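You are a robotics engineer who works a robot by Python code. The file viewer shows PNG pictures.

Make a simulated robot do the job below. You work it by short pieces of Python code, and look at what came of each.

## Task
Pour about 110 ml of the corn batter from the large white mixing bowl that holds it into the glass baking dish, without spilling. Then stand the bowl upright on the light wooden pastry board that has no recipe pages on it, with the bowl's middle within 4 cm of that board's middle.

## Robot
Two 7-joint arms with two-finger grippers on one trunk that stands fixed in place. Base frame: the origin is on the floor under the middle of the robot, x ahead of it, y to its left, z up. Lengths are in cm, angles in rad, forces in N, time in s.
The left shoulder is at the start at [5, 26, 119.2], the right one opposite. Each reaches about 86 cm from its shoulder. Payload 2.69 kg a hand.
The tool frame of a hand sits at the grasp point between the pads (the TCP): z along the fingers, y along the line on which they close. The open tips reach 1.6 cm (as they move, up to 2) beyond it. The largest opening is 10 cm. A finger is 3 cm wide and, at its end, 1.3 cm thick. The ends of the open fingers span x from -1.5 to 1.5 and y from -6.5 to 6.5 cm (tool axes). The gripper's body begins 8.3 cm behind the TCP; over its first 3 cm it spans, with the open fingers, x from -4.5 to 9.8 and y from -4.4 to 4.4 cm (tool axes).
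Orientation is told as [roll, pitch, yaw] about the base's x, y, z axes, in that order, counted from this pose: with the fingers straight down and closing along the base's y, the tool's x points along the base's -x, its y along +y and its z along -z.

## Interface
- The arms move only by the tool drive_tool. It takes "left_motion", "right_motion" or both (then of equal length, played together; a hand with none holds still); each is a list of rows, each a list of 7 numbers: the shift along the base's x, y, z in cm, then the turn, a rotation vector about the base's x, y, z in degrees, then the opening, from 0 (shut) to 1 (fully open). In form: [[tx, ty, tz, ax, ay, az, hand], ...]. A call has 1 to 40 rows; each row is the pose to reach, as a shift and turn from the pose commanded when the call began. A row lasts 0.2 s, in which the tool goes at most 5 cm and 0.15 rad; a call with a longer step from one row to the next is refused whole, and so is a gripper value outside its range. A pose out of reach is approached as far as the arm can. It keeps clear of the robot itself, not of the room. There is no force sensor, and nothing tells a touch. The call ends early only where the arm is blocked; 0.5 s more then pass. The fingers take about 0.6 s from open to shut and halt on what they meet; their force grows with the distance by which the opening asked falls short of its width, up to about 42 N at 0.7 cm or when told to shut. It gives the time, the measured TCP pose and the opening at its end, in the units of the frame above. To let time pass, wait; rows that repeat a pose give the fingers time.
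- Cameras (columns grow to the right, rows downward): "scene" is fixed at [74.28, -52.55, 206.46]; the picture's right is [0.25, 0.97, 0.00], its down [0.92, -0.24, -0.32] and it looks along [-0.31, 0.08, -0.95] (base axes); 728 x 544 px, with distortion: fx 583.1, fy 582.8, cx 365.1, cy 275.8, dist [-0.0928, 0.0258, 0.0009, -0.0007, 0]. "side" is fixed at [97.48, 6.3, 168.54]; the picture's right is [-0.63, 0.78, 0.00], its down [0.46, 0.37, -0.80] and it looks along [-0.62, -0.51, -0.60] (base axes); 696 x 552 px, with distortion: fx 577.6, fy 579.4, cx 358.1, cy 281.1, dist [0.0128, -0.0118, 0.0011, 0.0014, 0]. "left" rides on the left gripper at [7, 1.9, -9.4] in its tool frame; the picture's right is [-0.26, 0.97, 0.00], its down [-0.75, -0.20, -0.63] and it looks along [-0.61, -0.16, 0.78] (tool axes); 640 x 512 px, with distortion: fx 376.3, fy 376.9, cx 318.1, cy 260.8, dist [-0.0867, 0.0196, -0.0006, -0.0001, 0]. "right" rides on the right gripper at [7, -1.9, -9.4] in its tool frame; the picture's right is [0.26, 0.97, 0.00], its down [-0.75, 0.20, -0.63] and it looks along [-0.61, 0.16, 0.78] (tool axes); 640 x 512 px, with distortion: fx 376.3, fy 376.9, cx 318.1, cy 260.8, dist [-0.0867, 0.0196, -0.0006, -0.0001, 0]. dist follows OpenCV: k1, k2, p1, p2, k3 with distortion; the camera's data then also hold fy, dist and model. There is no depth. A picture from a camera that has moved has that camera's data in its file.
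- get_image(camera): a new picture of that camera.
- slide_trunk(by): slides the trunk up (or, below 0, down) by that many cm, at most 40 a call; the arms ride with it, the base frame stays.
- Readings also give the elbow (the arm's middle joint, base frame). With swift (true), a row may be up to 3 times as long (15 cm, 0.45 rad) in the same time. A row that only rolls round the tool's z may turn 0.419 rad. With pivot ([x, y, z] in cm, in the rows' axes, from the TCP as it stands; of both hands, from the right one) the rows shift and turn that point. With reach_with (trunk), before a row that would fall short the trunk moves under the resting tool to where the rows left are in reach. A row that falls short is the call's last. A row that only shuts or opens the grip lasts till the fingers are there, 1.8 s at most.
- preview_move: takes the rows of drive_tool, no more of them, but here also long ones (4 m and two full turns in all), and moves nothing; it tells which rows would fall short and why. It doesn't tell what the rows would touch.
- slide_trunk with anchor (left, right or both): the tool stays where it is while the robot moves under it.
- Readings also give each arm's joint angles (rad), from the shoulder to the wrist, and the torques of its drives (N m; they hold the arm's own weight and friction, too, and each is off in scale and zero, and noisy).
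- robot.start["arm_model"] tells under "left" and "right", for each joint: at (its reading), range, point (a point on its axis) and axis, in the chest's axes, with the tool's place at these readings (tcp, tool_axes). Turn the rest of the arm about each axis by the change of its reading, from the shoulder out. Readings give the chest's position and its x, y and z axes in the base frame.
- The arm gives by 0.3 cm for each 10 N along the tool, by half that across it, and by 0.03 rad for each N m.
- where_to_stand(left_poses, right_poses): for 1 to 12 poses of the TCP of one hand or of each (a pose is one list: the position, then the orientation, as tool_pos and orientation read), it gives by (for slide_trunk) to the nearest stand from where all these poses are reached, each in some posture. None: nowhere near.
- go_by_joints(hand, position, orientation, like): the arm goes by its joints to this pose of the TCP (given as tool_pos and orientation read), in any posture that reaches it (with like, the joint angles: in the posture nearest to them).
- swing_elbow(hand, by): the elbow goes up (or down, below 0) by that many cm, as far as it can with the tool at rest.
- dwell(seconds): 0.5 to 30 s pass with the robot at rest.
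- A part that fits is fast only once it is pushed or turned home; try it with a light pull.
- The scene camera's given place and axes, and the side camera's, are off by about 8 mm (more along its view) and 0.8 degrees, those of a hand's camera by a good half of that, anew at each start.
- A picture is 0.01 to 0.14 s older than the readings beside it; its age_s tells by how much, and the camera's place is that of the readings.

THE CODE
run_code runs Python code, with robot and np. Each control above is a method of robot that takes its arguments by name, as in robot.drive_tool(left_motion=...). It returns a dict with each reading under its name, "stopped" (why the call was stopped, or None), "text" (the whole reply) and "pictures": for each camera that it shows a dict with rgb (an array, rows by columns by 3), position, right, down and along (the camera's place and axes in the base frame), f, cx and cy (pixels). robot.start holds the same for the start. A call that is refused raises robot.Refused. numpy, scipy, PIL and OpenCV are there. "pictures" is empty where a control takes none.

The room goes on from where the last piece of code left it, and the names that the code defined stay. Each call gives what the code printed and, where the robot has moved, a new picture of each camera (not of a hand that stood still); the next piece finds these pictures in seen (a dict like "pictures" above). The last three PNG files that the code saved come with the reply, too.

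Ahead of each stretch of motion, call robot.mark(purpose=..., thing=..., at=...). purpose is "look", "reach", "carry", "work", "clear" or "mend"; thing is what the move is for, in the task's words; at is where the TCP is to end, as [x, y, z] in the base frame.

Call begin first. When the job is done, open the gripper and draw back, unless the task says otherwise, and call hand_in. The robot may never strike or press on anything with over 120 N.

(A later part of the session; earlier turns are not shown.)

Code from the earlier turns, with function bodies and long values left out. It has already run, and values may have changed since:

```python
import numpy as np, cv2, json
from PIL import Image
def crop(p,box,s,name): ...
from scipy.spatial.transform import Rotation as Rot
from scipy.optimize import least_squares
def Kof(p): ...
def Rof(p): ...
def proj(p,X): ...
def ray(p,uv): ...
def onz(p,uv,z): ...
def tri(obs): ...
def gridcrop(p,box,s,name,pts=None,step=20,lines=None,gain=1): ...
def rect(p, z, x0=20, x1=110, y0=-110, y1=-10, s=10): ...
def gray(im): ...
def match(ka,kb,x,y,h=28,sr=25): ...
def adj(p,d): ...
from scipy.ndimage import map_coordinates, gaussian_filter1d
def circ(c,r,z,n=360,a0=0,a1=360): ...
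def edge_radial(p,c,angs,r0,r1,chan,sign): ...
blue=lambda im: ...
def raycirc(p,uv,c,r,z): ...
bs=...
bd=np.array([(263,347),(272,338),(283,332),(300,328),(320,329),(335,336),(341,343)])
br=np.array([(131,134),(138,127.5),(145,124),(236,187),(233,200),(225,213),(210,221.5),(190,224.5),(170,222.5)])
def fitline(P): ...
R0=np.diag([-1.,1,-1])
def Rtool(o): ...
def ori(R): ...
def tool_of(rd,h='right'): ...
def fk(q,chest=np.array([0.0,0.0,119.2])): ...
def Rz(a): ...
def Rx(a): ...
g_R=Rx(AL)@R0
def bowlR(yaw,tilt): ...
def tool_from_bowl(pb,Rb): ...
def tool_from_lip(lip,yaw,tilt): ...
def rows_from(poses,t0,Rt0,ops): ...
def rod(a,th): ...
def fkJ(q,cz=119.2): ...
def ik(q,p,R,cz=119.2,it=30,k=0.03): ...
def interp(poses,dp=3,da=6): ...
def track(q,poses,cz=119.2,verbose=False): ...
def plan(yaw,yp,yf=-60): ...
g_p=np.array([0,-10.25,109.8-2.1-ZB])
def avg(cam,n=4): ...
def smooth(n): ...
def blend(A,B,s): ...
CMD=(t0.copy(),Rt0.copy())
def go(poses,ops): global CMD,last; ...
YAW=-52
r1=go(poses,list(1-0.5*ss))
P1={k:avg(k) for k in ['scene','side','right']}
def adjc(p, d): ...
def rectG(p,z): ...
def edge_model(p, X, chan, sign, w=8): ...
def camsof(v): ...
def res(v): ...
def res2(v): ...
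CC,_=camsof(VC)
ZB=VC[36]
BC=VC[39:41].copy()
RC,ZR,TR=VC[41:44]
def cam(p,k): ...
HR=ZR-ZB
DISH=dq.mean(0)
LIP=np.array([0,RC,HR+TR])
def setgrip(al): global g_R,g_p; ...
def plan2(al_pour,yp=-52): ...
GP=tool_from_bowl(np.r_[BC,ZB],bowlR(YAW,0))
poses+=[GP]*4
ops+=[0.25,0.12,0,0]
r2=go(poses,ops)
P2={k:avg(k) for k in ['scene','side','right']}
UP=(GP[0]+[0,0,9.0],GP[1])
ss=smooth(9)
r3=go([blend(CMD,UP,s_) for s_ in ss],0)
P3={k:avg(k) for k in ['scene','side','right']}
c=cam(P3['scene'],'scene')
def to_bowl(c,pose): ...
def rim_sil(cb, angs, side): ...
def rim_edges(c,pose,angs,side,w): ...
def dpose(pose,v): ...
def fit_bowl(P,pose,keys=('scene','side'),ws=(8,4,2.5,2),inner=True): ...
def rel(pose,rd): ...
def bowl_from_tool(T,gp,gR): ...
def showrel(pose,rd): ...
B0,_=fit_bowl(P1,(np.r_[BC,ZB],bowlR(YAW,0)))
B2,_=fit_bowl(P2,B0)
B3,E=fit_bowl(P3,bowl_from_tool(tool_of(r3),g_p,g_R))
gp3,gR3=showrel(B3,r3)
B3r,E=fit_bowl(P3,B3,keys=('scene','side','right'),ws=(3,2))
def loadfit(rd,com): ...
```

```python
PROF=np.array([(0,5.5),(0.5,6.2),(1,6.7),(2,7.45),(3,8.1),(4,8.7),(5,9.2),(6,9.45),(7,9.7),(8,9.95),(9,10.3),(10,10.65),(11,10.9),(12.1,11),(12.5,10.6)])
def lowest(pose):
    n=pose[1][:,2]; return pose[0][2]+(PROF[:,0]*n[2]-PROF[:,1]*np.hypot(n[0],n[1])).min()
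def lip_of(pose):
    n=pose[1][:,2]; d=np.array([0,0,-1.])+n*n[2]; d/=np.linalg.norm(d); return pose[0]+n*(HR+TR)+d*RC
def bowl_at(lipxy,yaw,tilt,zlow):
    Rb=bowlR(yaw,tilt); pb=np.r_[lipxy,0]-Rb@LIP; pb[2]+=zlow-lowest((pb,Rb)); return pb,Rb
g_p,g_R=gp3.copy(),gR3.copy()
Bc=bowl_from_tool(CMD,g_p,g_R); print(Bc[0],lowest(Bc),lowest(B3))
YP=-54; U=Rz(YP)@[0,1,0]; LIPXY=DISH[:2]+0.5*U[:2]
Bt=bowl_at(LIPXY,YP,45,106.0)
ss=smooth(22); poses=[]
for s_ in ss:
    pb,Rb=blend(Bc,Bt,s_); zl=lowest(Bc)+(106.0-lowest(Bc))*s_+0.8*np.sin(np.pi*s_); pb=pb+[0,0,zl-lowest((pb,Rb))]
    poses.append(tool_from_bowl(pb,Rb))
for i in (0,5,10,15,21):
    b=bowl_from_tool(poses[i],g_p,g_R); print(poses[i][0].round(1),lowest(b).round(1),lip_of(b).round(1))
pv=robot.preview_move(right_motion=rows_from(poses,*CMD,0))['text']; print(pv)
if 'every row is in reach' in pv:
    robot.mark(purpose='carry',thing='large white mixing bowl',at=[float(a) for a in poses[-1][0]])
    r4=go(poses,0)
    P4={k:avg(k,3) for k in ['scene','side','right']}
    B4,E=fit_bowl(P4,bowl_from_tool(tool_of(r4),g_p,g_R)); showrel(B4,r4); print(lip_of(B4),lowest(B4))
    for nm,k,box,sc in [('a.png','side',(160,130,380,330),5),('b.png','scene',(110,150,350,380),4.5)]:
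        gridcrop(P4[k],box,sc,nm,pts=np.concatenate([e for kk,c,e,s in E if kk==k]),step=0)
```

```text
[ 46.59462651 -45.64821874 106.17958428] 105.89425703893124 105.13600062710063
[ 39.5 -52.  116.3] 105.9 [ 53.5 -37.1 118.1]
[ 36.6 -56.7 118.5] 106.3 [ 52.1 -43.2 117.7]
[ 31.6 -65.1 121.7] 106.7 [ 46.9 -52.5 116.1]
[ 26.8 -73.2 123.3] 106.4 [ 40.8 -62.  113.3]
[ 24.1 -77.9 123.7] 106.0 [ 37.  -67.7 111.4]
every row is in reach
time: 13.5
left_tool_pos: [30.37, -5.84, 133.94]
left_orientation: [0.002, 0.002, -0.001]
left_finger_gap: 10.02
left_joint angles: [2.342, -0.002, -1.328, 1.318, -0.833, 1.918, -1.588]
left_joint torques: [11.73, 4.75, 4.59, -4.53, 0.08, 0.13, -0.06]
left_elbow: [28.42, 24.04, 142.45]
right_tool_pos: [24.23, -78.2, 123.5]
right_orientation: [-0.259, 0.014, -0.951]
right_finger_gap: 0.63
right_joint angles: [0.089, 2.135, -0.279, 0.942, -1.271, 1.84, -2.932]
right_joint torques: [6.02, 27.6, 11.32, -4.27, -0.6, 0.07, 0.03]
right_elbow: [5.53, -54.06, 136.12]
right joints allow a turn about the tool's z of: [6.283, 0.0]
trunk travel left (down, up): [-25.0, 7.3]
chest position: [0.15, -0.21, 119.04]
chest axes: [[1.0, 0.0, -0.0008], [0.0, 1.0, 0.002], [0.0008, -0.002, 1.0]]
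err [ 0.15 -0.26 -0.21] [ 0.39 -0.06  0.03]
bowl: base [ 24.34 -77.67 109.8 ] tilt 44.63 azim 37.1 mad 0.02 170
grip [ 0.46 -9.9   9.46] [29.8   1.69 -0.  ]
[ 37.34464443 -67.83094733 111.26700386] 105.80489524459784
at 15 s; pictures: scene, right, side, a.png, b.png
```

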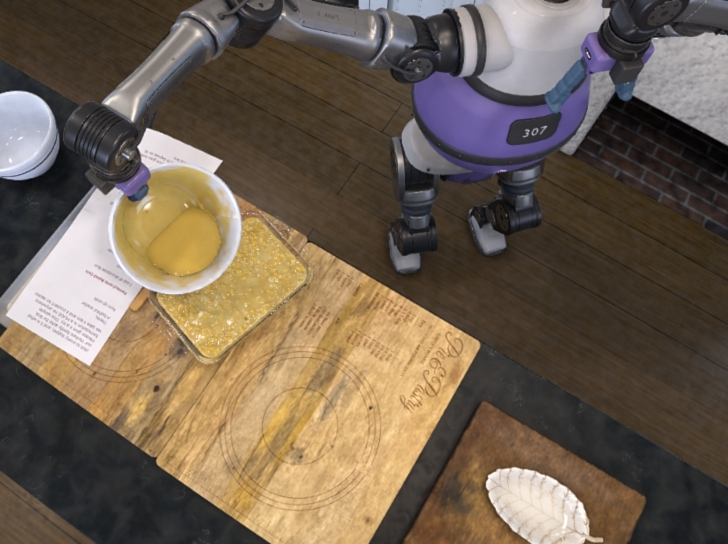

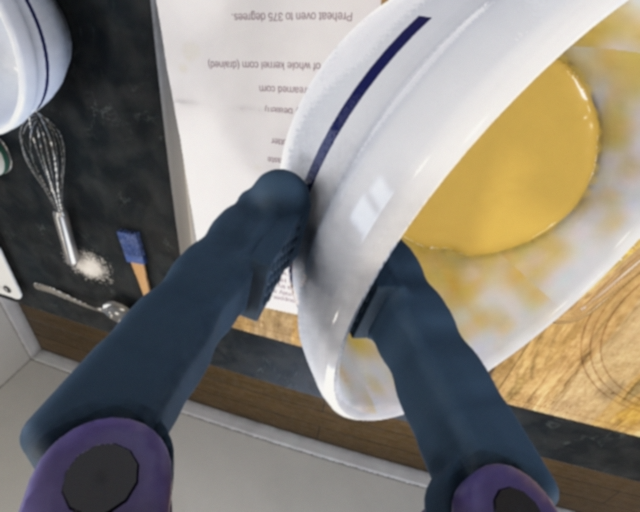

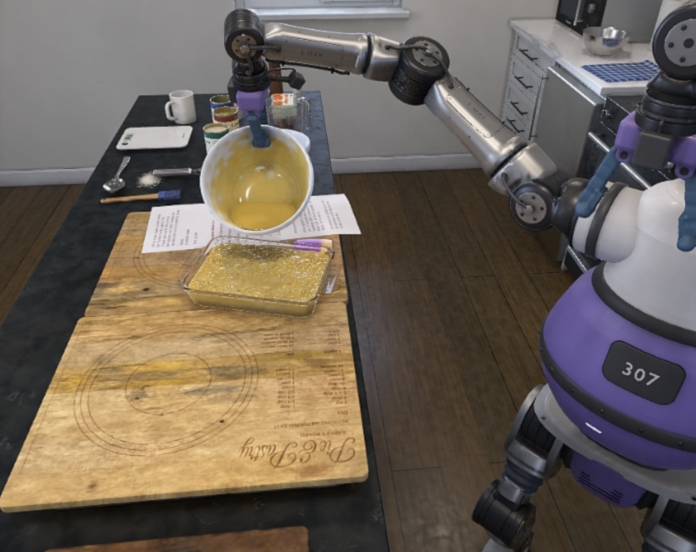

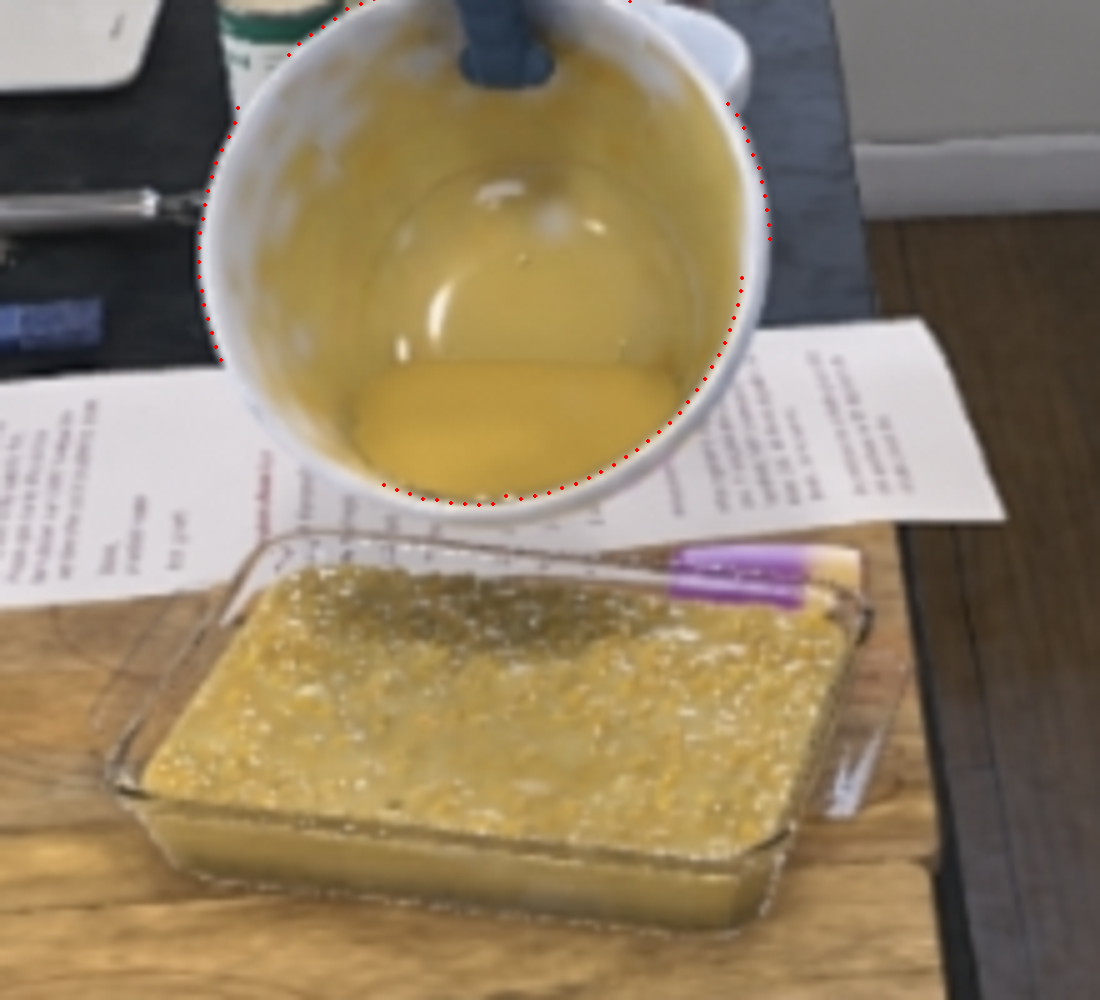

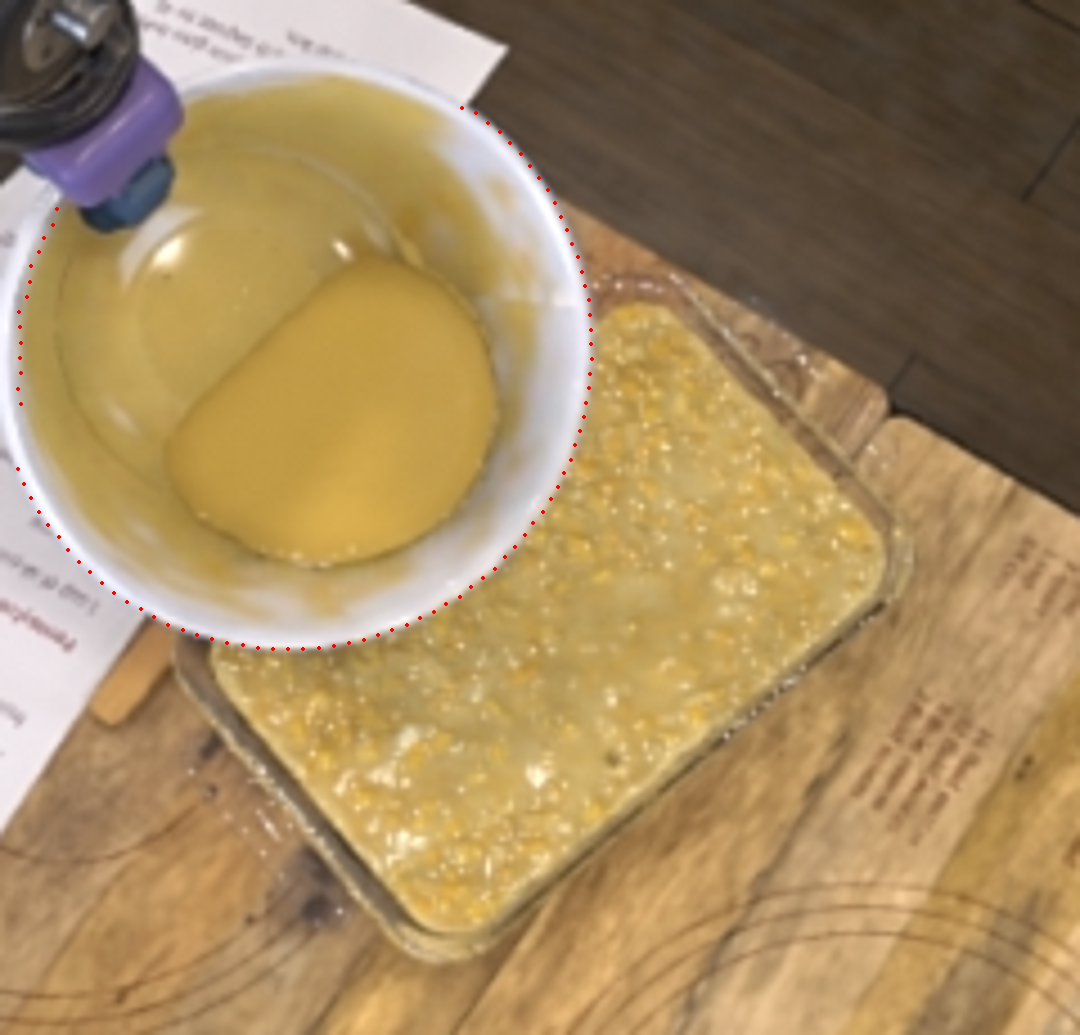

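```python
def enh(p,lo=(110,85,20),hi=(235,200,140)):
    q=dict(p); q['rgb']=np.clip((p['rgb'].astype(float)-lo)/(np.array(hi)-lo)*255,0,255).astype(np.uint8); return q
P4b={k:avg(k,6) for k in ['scene','side','right']}
print(np.abs(P4b['right']['rgb'].astype(float)-P4['right']['rgb']).mean())
gridcrop(enh(P4b['scene']),(110,165,245,298),8,'a.png',step=10)
gridcrop(enh(P4b['side']),(198,122,318,238),9,'b.png',step=10)
gridcrop(P4b['right'],(380,20,640,300),4,'c.png',step=20)
```

```text
0.5858489990234375
at 15 s; pictures: a.png, b.png, c.png
```

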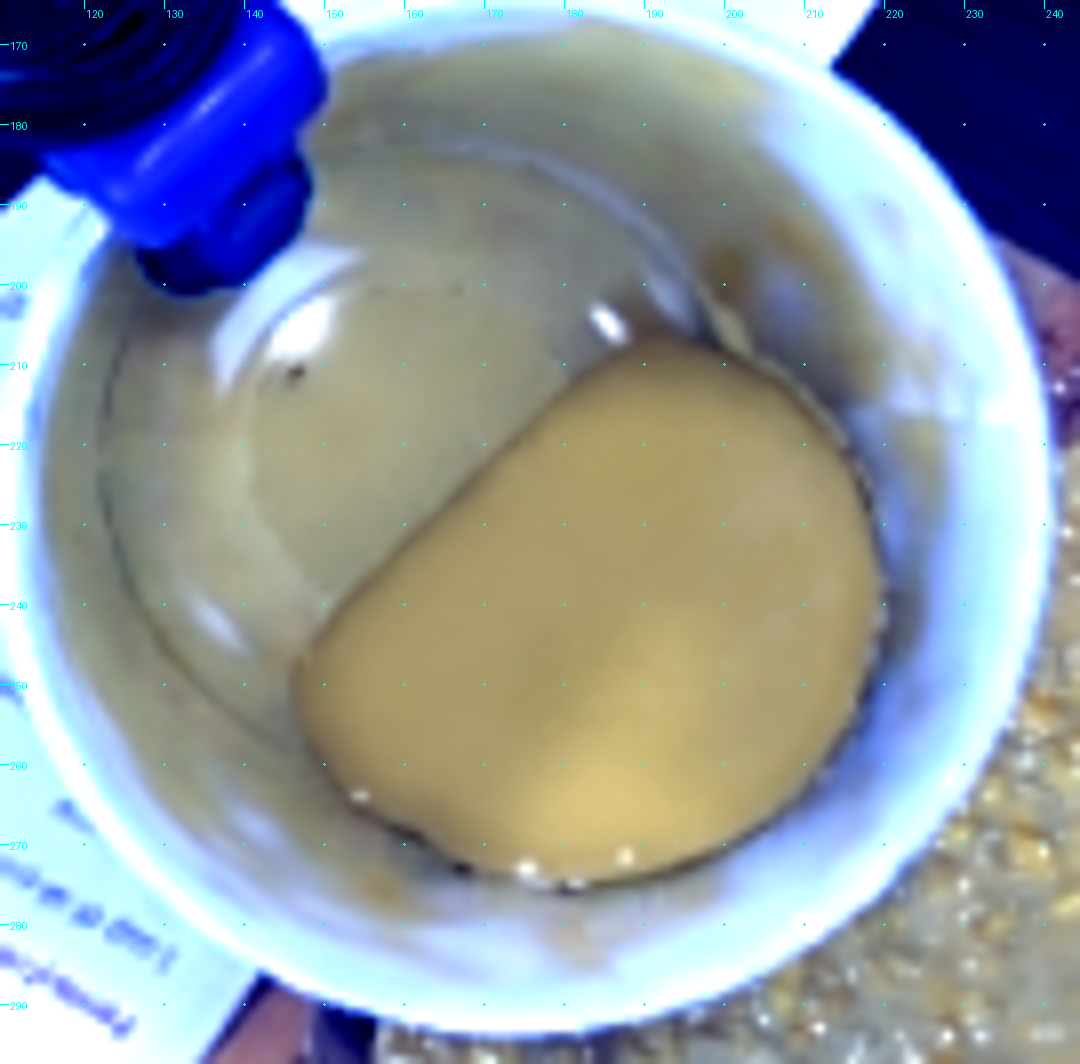

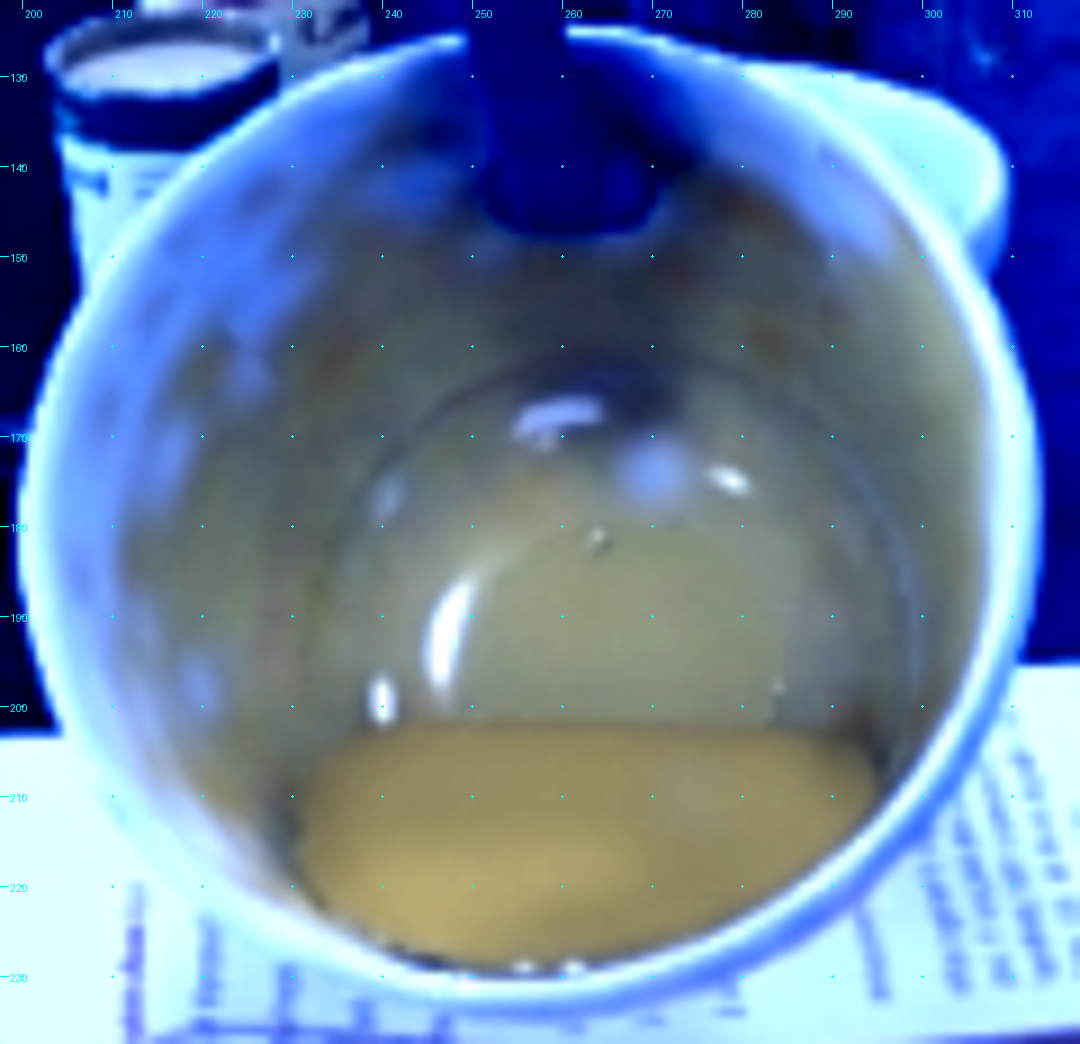

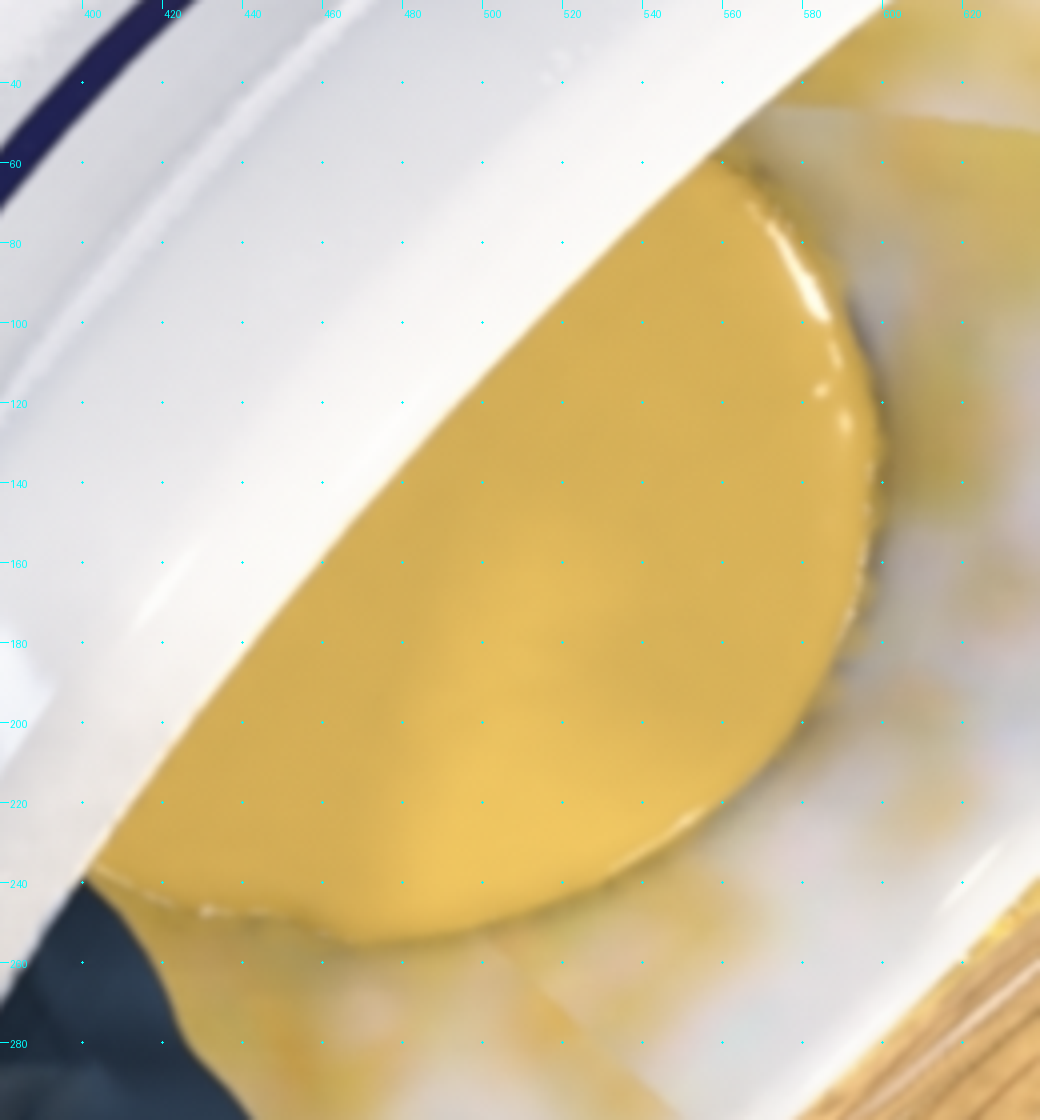

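```python
O4={'scene':np.array([(146,251),(147,246.5),(152,240.5),(160,232),(170,222.3),(180,212.5),(186,208.3),(192,206.5),(198,207.5),(204,210.5),(210,215),(215,221),(218,228),(219.8,237),(219.3,245),(216.5,253),(212,260.5),(205,267),(197,272),(188,274.7),(180,275.2),(172,274.3),(166,272),(161,268.5),(154,264),(149,258)]),
'side':np.array([(230.8,216),(232,210),(235,205),(240,202.6),(250,202),(260,201.8),(270,202),(280,202.5),(288,203.5),(293,206),(294.8,210),(232.5,220.5),(236,224),(242,227),(249,229.3)]),
'right':np.array([(557,58),(570,69),(583,85),(591,100),(597,116),(599.5,132),(598,150),(595,170),(588,186),(580,199),(570,211),(555,224),(540,234),(520,243.5),(500,250.5),(480,254.5),(468,254.7),(455,251),(440,249),(425,247),(412,242)])}
def align_hand(P,pose,ws=(10,5,4)):
    # per-picture correction of the hand camera so that its rim agrees with the fitted bowl
    c0=cam(P['right'],'right'); c=c0; A=np.arange(0,360,3.); A=A[np.abs(A-270)>13]; d=np.zeros(6)
    for w in ws:
        cb=to_bowl(c,pose); a=np.radians(A); near=(np.c_[np.cos(a),np.sin(a)]*(cb['position'][:2]-RC*np.c_[np.cos(a),np.sin(a)])).sum(1)/(cb['position'][2]-HR)>0.15
        E=[(rim_edges(c,pose,A,1,w*2),1),(rim_edges(c,pose,A[near],-1,w*2),-1)]; E=[e for e in E if len(e[0])]
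        f=lambda d:np.r_[np.concatenate([raycirc(to_bowl(adjc(c0,d),pose),e,(0,0),RC,HR)-s*TR for e,s in E])/0.05,d[:3]/0.2,d[3:]/0.005]
        s=least_squares(f,d,loss='soft_l1',x_scale=[1,1,1,.05,.05,.05]); d=s.x; c=adjc(c0,d)
    print('hand corr',(d*[1,1,1,57.3,57.3,57.3]).round(2),np.median(np.abs(s.fun)).round(2),len(s.fun)); return c
B4,E=fit_bowl(P4b,B4,ws=(2,))
K4={'scene':cam(P4b['scene'],'scene'),'side':cam(P4b['side'],'side'),'right':align_hand(P4b,B4)}
KB4={k:to_bowl(c,B4) for k,c in K4.items()}
print('speck',tri([(KB4['scene'],np.array((146.3,211))),(KB4['side'],np.array((264,181.3)))]))
ring_sc=np.array([(122.3,222),(123.5,210),(124.5,235),(130,246),(138,253.5),(160,182.5),(172,183.5),(183,188),(192,195),(198,203)])
ring_sd=np.array([(233.5,183),(238,174.5),(245,167.5),(254,163),(279,163.5),(287,168.5),(295,177),(299,187),(300,196),(231,195)])
s=least_squares(lambda v:np.r_[raycirc(KB4['scene'],ring_sc,(0,0),*v),raycirc(KB4['side'],ring_sd,(0,0),*v)],[7,3]); print('ring',s.x,s.fun.round(2))
from scipy.interpolate import splprep,splev
def onplane(c,uv,n,d0):
    d=ray(c,uv); t=(d0-c['position']@n)/(d@n); return c['position']+d*t[:,None]
def dense(pts,closed=True,n=1500):
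    if closed: pts=np.r_[pts,pts[:1]]
    tck,u=splprep(pts.T,s=0,per=closed); return np.array(splev(np.linspace(0,1,n),tck)).T
Dsc=dense(O4['scene']); c0=np.r_[LIPXY-6*U[:2],0]; V=Rz(YP)@[1,0,0]
def pl(v): 
    n=np.array([0,0,1.])+v[1]*U+v[2]*V; return n,n@(c0+[0,0,v[0]])
def f(v,ks=('side','right')):
    n,d0=pl(v); A=onplane(K4['scene'],Dsc,n,d0); cen=A.mean(0); r=[]
    for k in ks:
        Q=onplane(K4[k],O4[k],n,d0); D=np.linalg.norm(Q[:,None]-A[None],axis=2); j=D.argmin(1)
        r.append(D.min(1)*np.sign(np.linalg.norm(Q-cen,axis=1)-np.linalg.norm(A[j]-cen,axis=1)))
    return np.concatenate(r)
s=least_squares(f,[109.5,0,0],diff_step=None,x_scale=[1,.1,.1]); print(s.x,np.degrees(s.x[1:]),s.fun.round(2))
n,d0=pl(s.x)
import matplotlib; matplotlib.use('Agg'); import matplotlib.pyplot as plt
fig,ax=plt.subplots(1,2,figsize=(15,8))
for k in O4:
    Q=(onplane(K4[k],O4[k],n,d0)-B4[0])@B4[1]; ax[0].plot(np.hypot(Q[:,0],Q[:,1]),Q[:,2],'o',label=k); ax[1].plot(Q[:,0],Q[:,1],'o')
ax[0].plot(PROF[:,1],PROF[:,0],'k-'); ax[0].axis('equal'); ax[0].grid(); ax[0].legend(); ax[1].axis('equal'); ax[1].grid(); plt.savefig('a.png')
```

```text
bowl: base [ 24.34 -77.67 109.8 ] tilt 44.64 azim 37.1 mad 0.019 172
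hand corr [-0.14 -0.1  -0.06 -0.17 -0.13 -0.69] 0.11 55
speck (array([ 0.67571929, -3.06758003,  1.28991057]), [array([-0.1,  0.2]), array([ 0.2, -0.1])])
ring [7.08646536 2.71619671] [-0.07  0.03 -0.06  0.03  0.   -0.11 -0.09 -0.07  0.    0.09  0.    0.04
  0.05 -0.02 -0.08 -0.13 -0.    0.08  0.23  0.07]
[ 1.09476186e+02  9.21188949e-03 -2.38682235e-02] [ 0.52780239 -1.36754847] [-0.03 -0.07  0.03 -0.17 -0.15  0.01  0.12  0.04 -0.05 -0.24 -0.25 -0.07
 -0.05 -0.12  0.04 -0.07 -0.04  0.01  0.01  0.03  0.03 -0.01  0.08  0.03
  0.03  0.02 -0.08 -0.15 -0.16 -0.05  0.04  0.08 -0.01  0.14  0.25  0.27]
Traceback (most recent call last):
  File "code23", line 38, in <module>
    import matplotlib; matplotlib.use('Agg'); import matplotlib.pyplot as plt
    ^^^^^^^^^^^^^^^^^
ModuleNotFoundError: No module named 'matplotlib'
at 15 s; pictures: none, as the robot has not moved
```

```python
from PIL import ImageDraw
def plot(series,xr,yr,name,sc=70):
    W=int((xr[1]-xr[0])*sc);H=int((yr[1]-yr[0])*sc); im=Image.new('RGB',(W,H),'white'); d=ImageDraw.Draw(im)
    f=lambda x,y:((x-xr[0])*sc,H-(y-yr[0])*sc)
    for x in range(int(xr[0]),int(xr[1])+1): d.line([f(x,yr[0]),f(x,yr[1])],fill=(220,220,220)); d.text((f(x,0)[0]+2,H-12),str(x),fill='black')
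    for y in range(int(yr[0]),int(yr[1])+1): d.line([f(xr[0],y),f(xr[1],y)],fill=(220,220,220)); d.text((2,f(0,y)[1]-11),str(y),fill='black')
    for P_,col,kind in series:
        if kind=='l': d.line([f(*q) for q in P_],fill=col,width=2)
        else:
            for q in P_: X,Y=f(*q); d.ellipse([X-3,Y-3,X+3,Y+3],fill=col)
    im.save(name)
s=least_squares(lambda v:f([v[0],0,0]),[109.5]); Z4=s.x[0]; print(Z4,s.fun.round(2))
ser=[(PROF[:,::-1],'black','l')]
for k,col in zip(O4,['red','green','blue']):
    Q=(onz(K4[k],O4[k],Z4)-B4[0])@B4[1]; rh=np.c_[np.hypot(Q[:,0],Q[:,1]),Q[:,2]]; ser.append((rh,col,'p')); print(k,np.c_[Q[:,0],rh].round(2).tolist())
ser.append(([(7.09,2.72),(3.14,1.29)],'orange','p'))
plot(ser,(0,12),(0,13),'a.png')
```

```text
109.56311246153811 [ 0.   -0.02  0.15 -0.01 -0.05  0.06  0.1  -0.03 -0.16 -0.29 -0.21 -0.08
 -0.06 -0.1   0.11 -0.07 -0.07 -0.04 -0.05 -0.06 -0.07 -0.12 -0.03 -0.07
 -0.08 -0.07 -0.13 -0.18 -0.15 -0.02  0.11  0.15  0.05  0.22  0.33  0.34]
scene [[5.7, 6.03, 1.55], [4.99, 5.24, 1.2], [3.6, 3.9, 1.1], [1.51, 2.07, 1.04], [-1.0, 1.72, 1.06], [-3.55, 3.81, 1.06], [-4.86, 5.09, 1.23], [-5.83, 6.15, 1.65], [-6.4, 6.93, 2.35], [-6.69, 7.59, 3.25], [-6.77, 8.2, 4.29], [-6.52, 8.68, 5.38], [-5.89, 8.94, 6.36], [-4.86, 9.18, 7.4], [-3.7, 9.29, 8.12], [-2.28, 9.31, 8.6], [-0.75, 9.35, 8.87], [0.93, 9.31, 8.8], [2.51, 9.32, 8.5], [3.9, 9.24, 7.89], [4.89, 9.09, 7.17], [5.7, 8.87, 6.32], [6.1, 8.56, 5.53], [6.23, 8.1, 4.71], [6.46, 7.63, 3.6], [6.26, 6.93, 2.53]]
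side [[6.14, 8.46, 5.34], [6.44, 7.62, 3.63], [6.28, 6.79, 2.14], [5.45, 5.74, 1.39], [3.41, 3.73, 1.13], [1.32, 1.9, 1.0], [-0.8, 1.55, 0.99], [-2.94, 3.25, 1.06], [-4.68, 4.95, 1.31], [-5.87, 6.32, 2.02], [-6.47, 7.36, 3.18], [5.4, 8.89, 6.58], [4.41, 9.12, 7.5], [2.99, 9.23, 8.26], [1.45, 9.39, 8.81]]
right [[-6.6, 8.46, 4.96], [-6.35, 8.69, 5.58], [-5.88, 8.9, 6.31], [-5.37, 9.03, 6.88], [-4.76, 9.14, 7.42], [-4.08, 9.21, 7.86], [-3.19, 9.21, 8.23], [-2.13, 9.29, 8.61], [-1.15, 9.29, 8.78], [-0.27, 9.29, 8.83], [0.64, 9.27, 8.79], [1.77, 9.22, 8.58], [2.77, 9.18, 8.28], [3.9, 9.11, 7.76], [4.92, 9.07, 7.14], [5.76, 8.98, 6.41], [6.11, 8.83, 5.9], [6.21, 8.44, 5.25], [6.49, 8.19, 4.54], [6.77, 8.01, 3.83], [6.76, 7.65, 3.13]]
at 15 s; pictures: a.png
```

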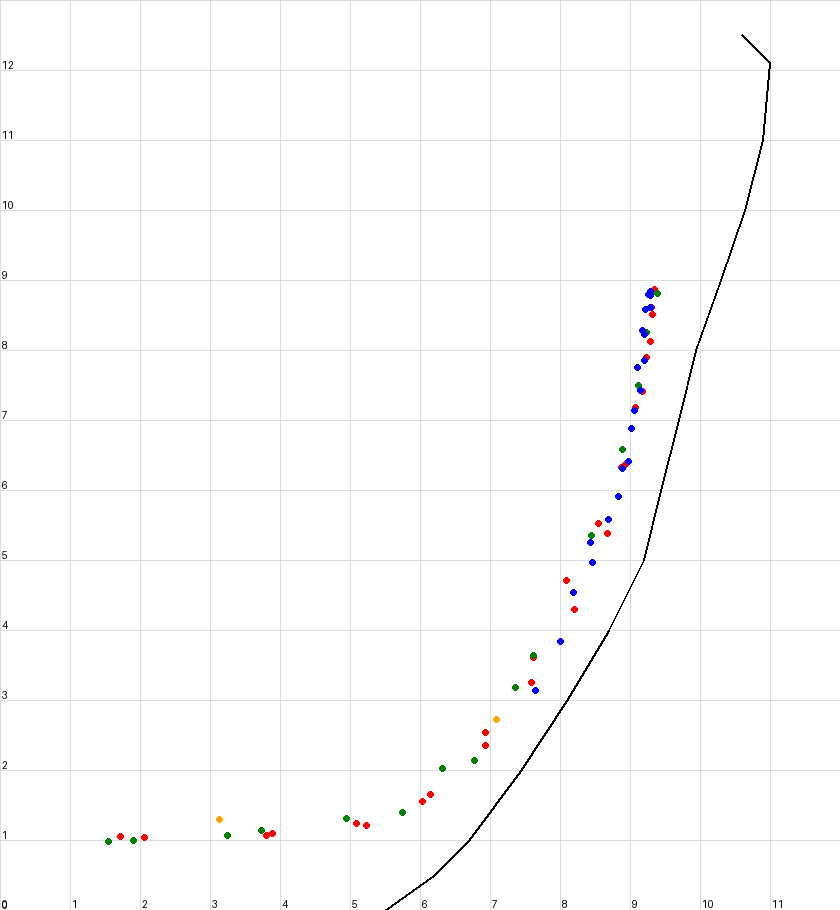

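```python
from scipy.interpolate import PchipInterpolator
from scipy.optimize import brentq
INP=np.array([(1.03,0.0),(1.05,3.0),(1.10,4.2),(1.24,5.15),(1.62,6.05),(2.6,7.05),(3.4,7.62),(4.5,8.2),(5.7,8.7),(6.8,9.0),(7.9,9.2),(8.9,9.37),(10,9.62),(11,9.88),(12.1,10.2),(12.39,10.31),(12.5,10.58)])
def vol(th,lev,prof=None):
    # lev: height of the surface above the base centre; th tilt in deg
    prof=INP if prof is None else prof
    h=np.linspace(prof[0,0],prof[-1,0],1500); r=np.interp(h,prof[:,0],prof[:,1]); t=np.radians(max(th,1e-3))
    y=np.clip((h*np.cos(t)-lev)/np.sin(t)/np.maximum(r,1e-6),-1,1)
    return np.trapezoid(r*r*(np.arccos(y)-y*np.sqrt(1-y*y)),h) if hasattr(np,'trapezoid') else np.trapz(r*r*(np.arccos(y)-y*np.sqrt(1-y*y)),h)
def liplev(th,prof=None):
    prof=INP if prof is None else prof; t=np.radians(th); q=prof[prof[:,0]>9.5]; return (q[:,0]*np.cos(t)-q[:,1]*np.sin(t)).max()
tilt=lambda B:np.degrees(np.arccos(B[1][2,2]))
V4=vol(tilt(B4),Z4-B4[0][2]); print('tilted',V4,'dV/dz',vol(tilt(B4),Z4-B4[0][2]+.1)-V4)
sb=least_squares(lambda v:np.r_[raycirc(CC['scene'],bs,BC,*v),raycirc(CC['side'],bd,BC,*v),raycirc(CC['right'],br,BC,*v)],[7,100]); print(sb.x-[0,ZB],vol(0,sb.x[1]-ZB))
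for th in range(54,80,2):
    l=brentq(lambda l:vol(th,l)-V4,-10,10); print(th,round(vol(th,liplev(th)),1),'freeboard',round(liplev(th)-l,2))
```

```text
tilted 177.2827204235055 dV/dz 12.485257088783072
[7.10057575 2.9282974 ] 235.25545338208772
54 231.7 freeboard 0.39
56 192.5 freeboard 0.11
58 157.0 freeboard -0.15
60 125.1 freeboard -0.4
62 96.8 freeboard -0.65
64 72.0 freeboard -0.89
66 50.7 freeboard -1.12
68 33.0 freeboard -1.34
70 19.4 freeboard -1.56
72 9.7 freeboard -1.77
74 3.5 freeboard -1.96
76 1.1 freeboard -2.1
78 0.5 freeboard -2.21
at 15 s; pictures: none, as the robot has not moved
```

```python
YP=-57; U=Rz(YP)@[0,1,0]; V=Rz(YP)@[1,0,0]
state=dict(tilt=45.,yaw=-54.,zl=106.)
def tilt_poses(th,zl,n,yaw=None,ease=smooth):
    yaw=YP if yaw is None else yaw
    out=[]
    for s_ in ease(n):
        out.append(tool_from_bowl(*bowl_at(LIPXY,state['yaw']+(yaw-state['yaw'])*s_,state['tilt']+(th-state['tilt'])*s_,state['zl']+(zl-state['zl'])*s_)))
    return out
def do_tilt(th,zl,n,hold=0):
    poses=tilt_poses(th,zl,n); poses+=[poses[-1]]*hold
    robot.mark(purpose='work',thing='corn batter, from the large white mixing bowl into the glass baking dish',at=[float(a) for a in poses[-1][0]])
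    r=go(poses,0); state.update(tilt=th,yaw=YP,zl=zl); return r
for th in (55,66):
    pv=robot.preview_move(right_motion=rows_from(tilt_poses(th,105.2,12),*CMD,0))['text']; print(th,pv)
assert 'every row is in reach' in pv
r5=do_tilt(55,105.2,12)
P5={k:avg(k,2) for k in ['right','scene','side']}
B5,E=fit_bowl(P5,bowl_from_tool(tool_of(r5),g_p,g_R)); showrel(B5,r5); print(lip_of(B5),lowest(B5))
gridcrop(enh(P5['scene']),(125,175,265,315),8,'a.png',step=10)
gridcrop(enh(P5['side']),(198,130,323,260),8,'b.png',step=10)
gridcrop(P5['right'],(380,20,640,340),3.5,'c.png',step=20)
```

```text
55 every row is in reach
66 every row is in reach
time: 18.0
left_tool_pos: [30.35, -5.81, 133.95]
left_orientation: [0.002, 0.002, -0.001]
left_finger_gap: 10.02
left_joint angles: [2.342, -0.002, -1.328, 1.318, -0.833, 1.918, -1.588]
left_joint torques: [12.09, 5.22, 4.34, -4.45, 0.08, 0.07, -0.05]
left_elbow: [28.42, 24.04, 142.45]
right_tool_pos: [25.54, -76.05, 123.63]
right_orientation: [-0.438, 0.008, -1.007]
right_finger_gap: 0.63
right_joint angles: [-0.002, 2.203, -0.276, 1.061, -1.3, 1.843, -2.777]
right_joint torques: [6.37, 25.92, 10.8, -5.25, -1.5, 0.46, 0.0]
right_elbow: [7.02, -52.86, 137.99]
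right joints allow a turn about the tool's z of: [5.934, -0.175]
trunk travel left (down, up): [-25.0, 7.3]
chest position: [0.13, -0.19, 119.04]
chest axes: [[1.0, 0.0, -0.0006], [0.0, 1.0, 0.0018], [0.0006, -0.0018, 1.0]]
err [-0.03 -0.11 -0.03] [ 0.05  0.   -0.1 ]
bowl: base [ 23.74 -76.77 109.89] tilt 53.42 azim 33.6 mad 0.031 179
grip [ 0.46 -9.91  9.71] [28.32  1.31 -0.03]
[ 37.35943717 -67.72341784 108.84082789] 105.09685633342299
at 20 s; pictures: scene, right, side, a.png, b.png, c.png
```

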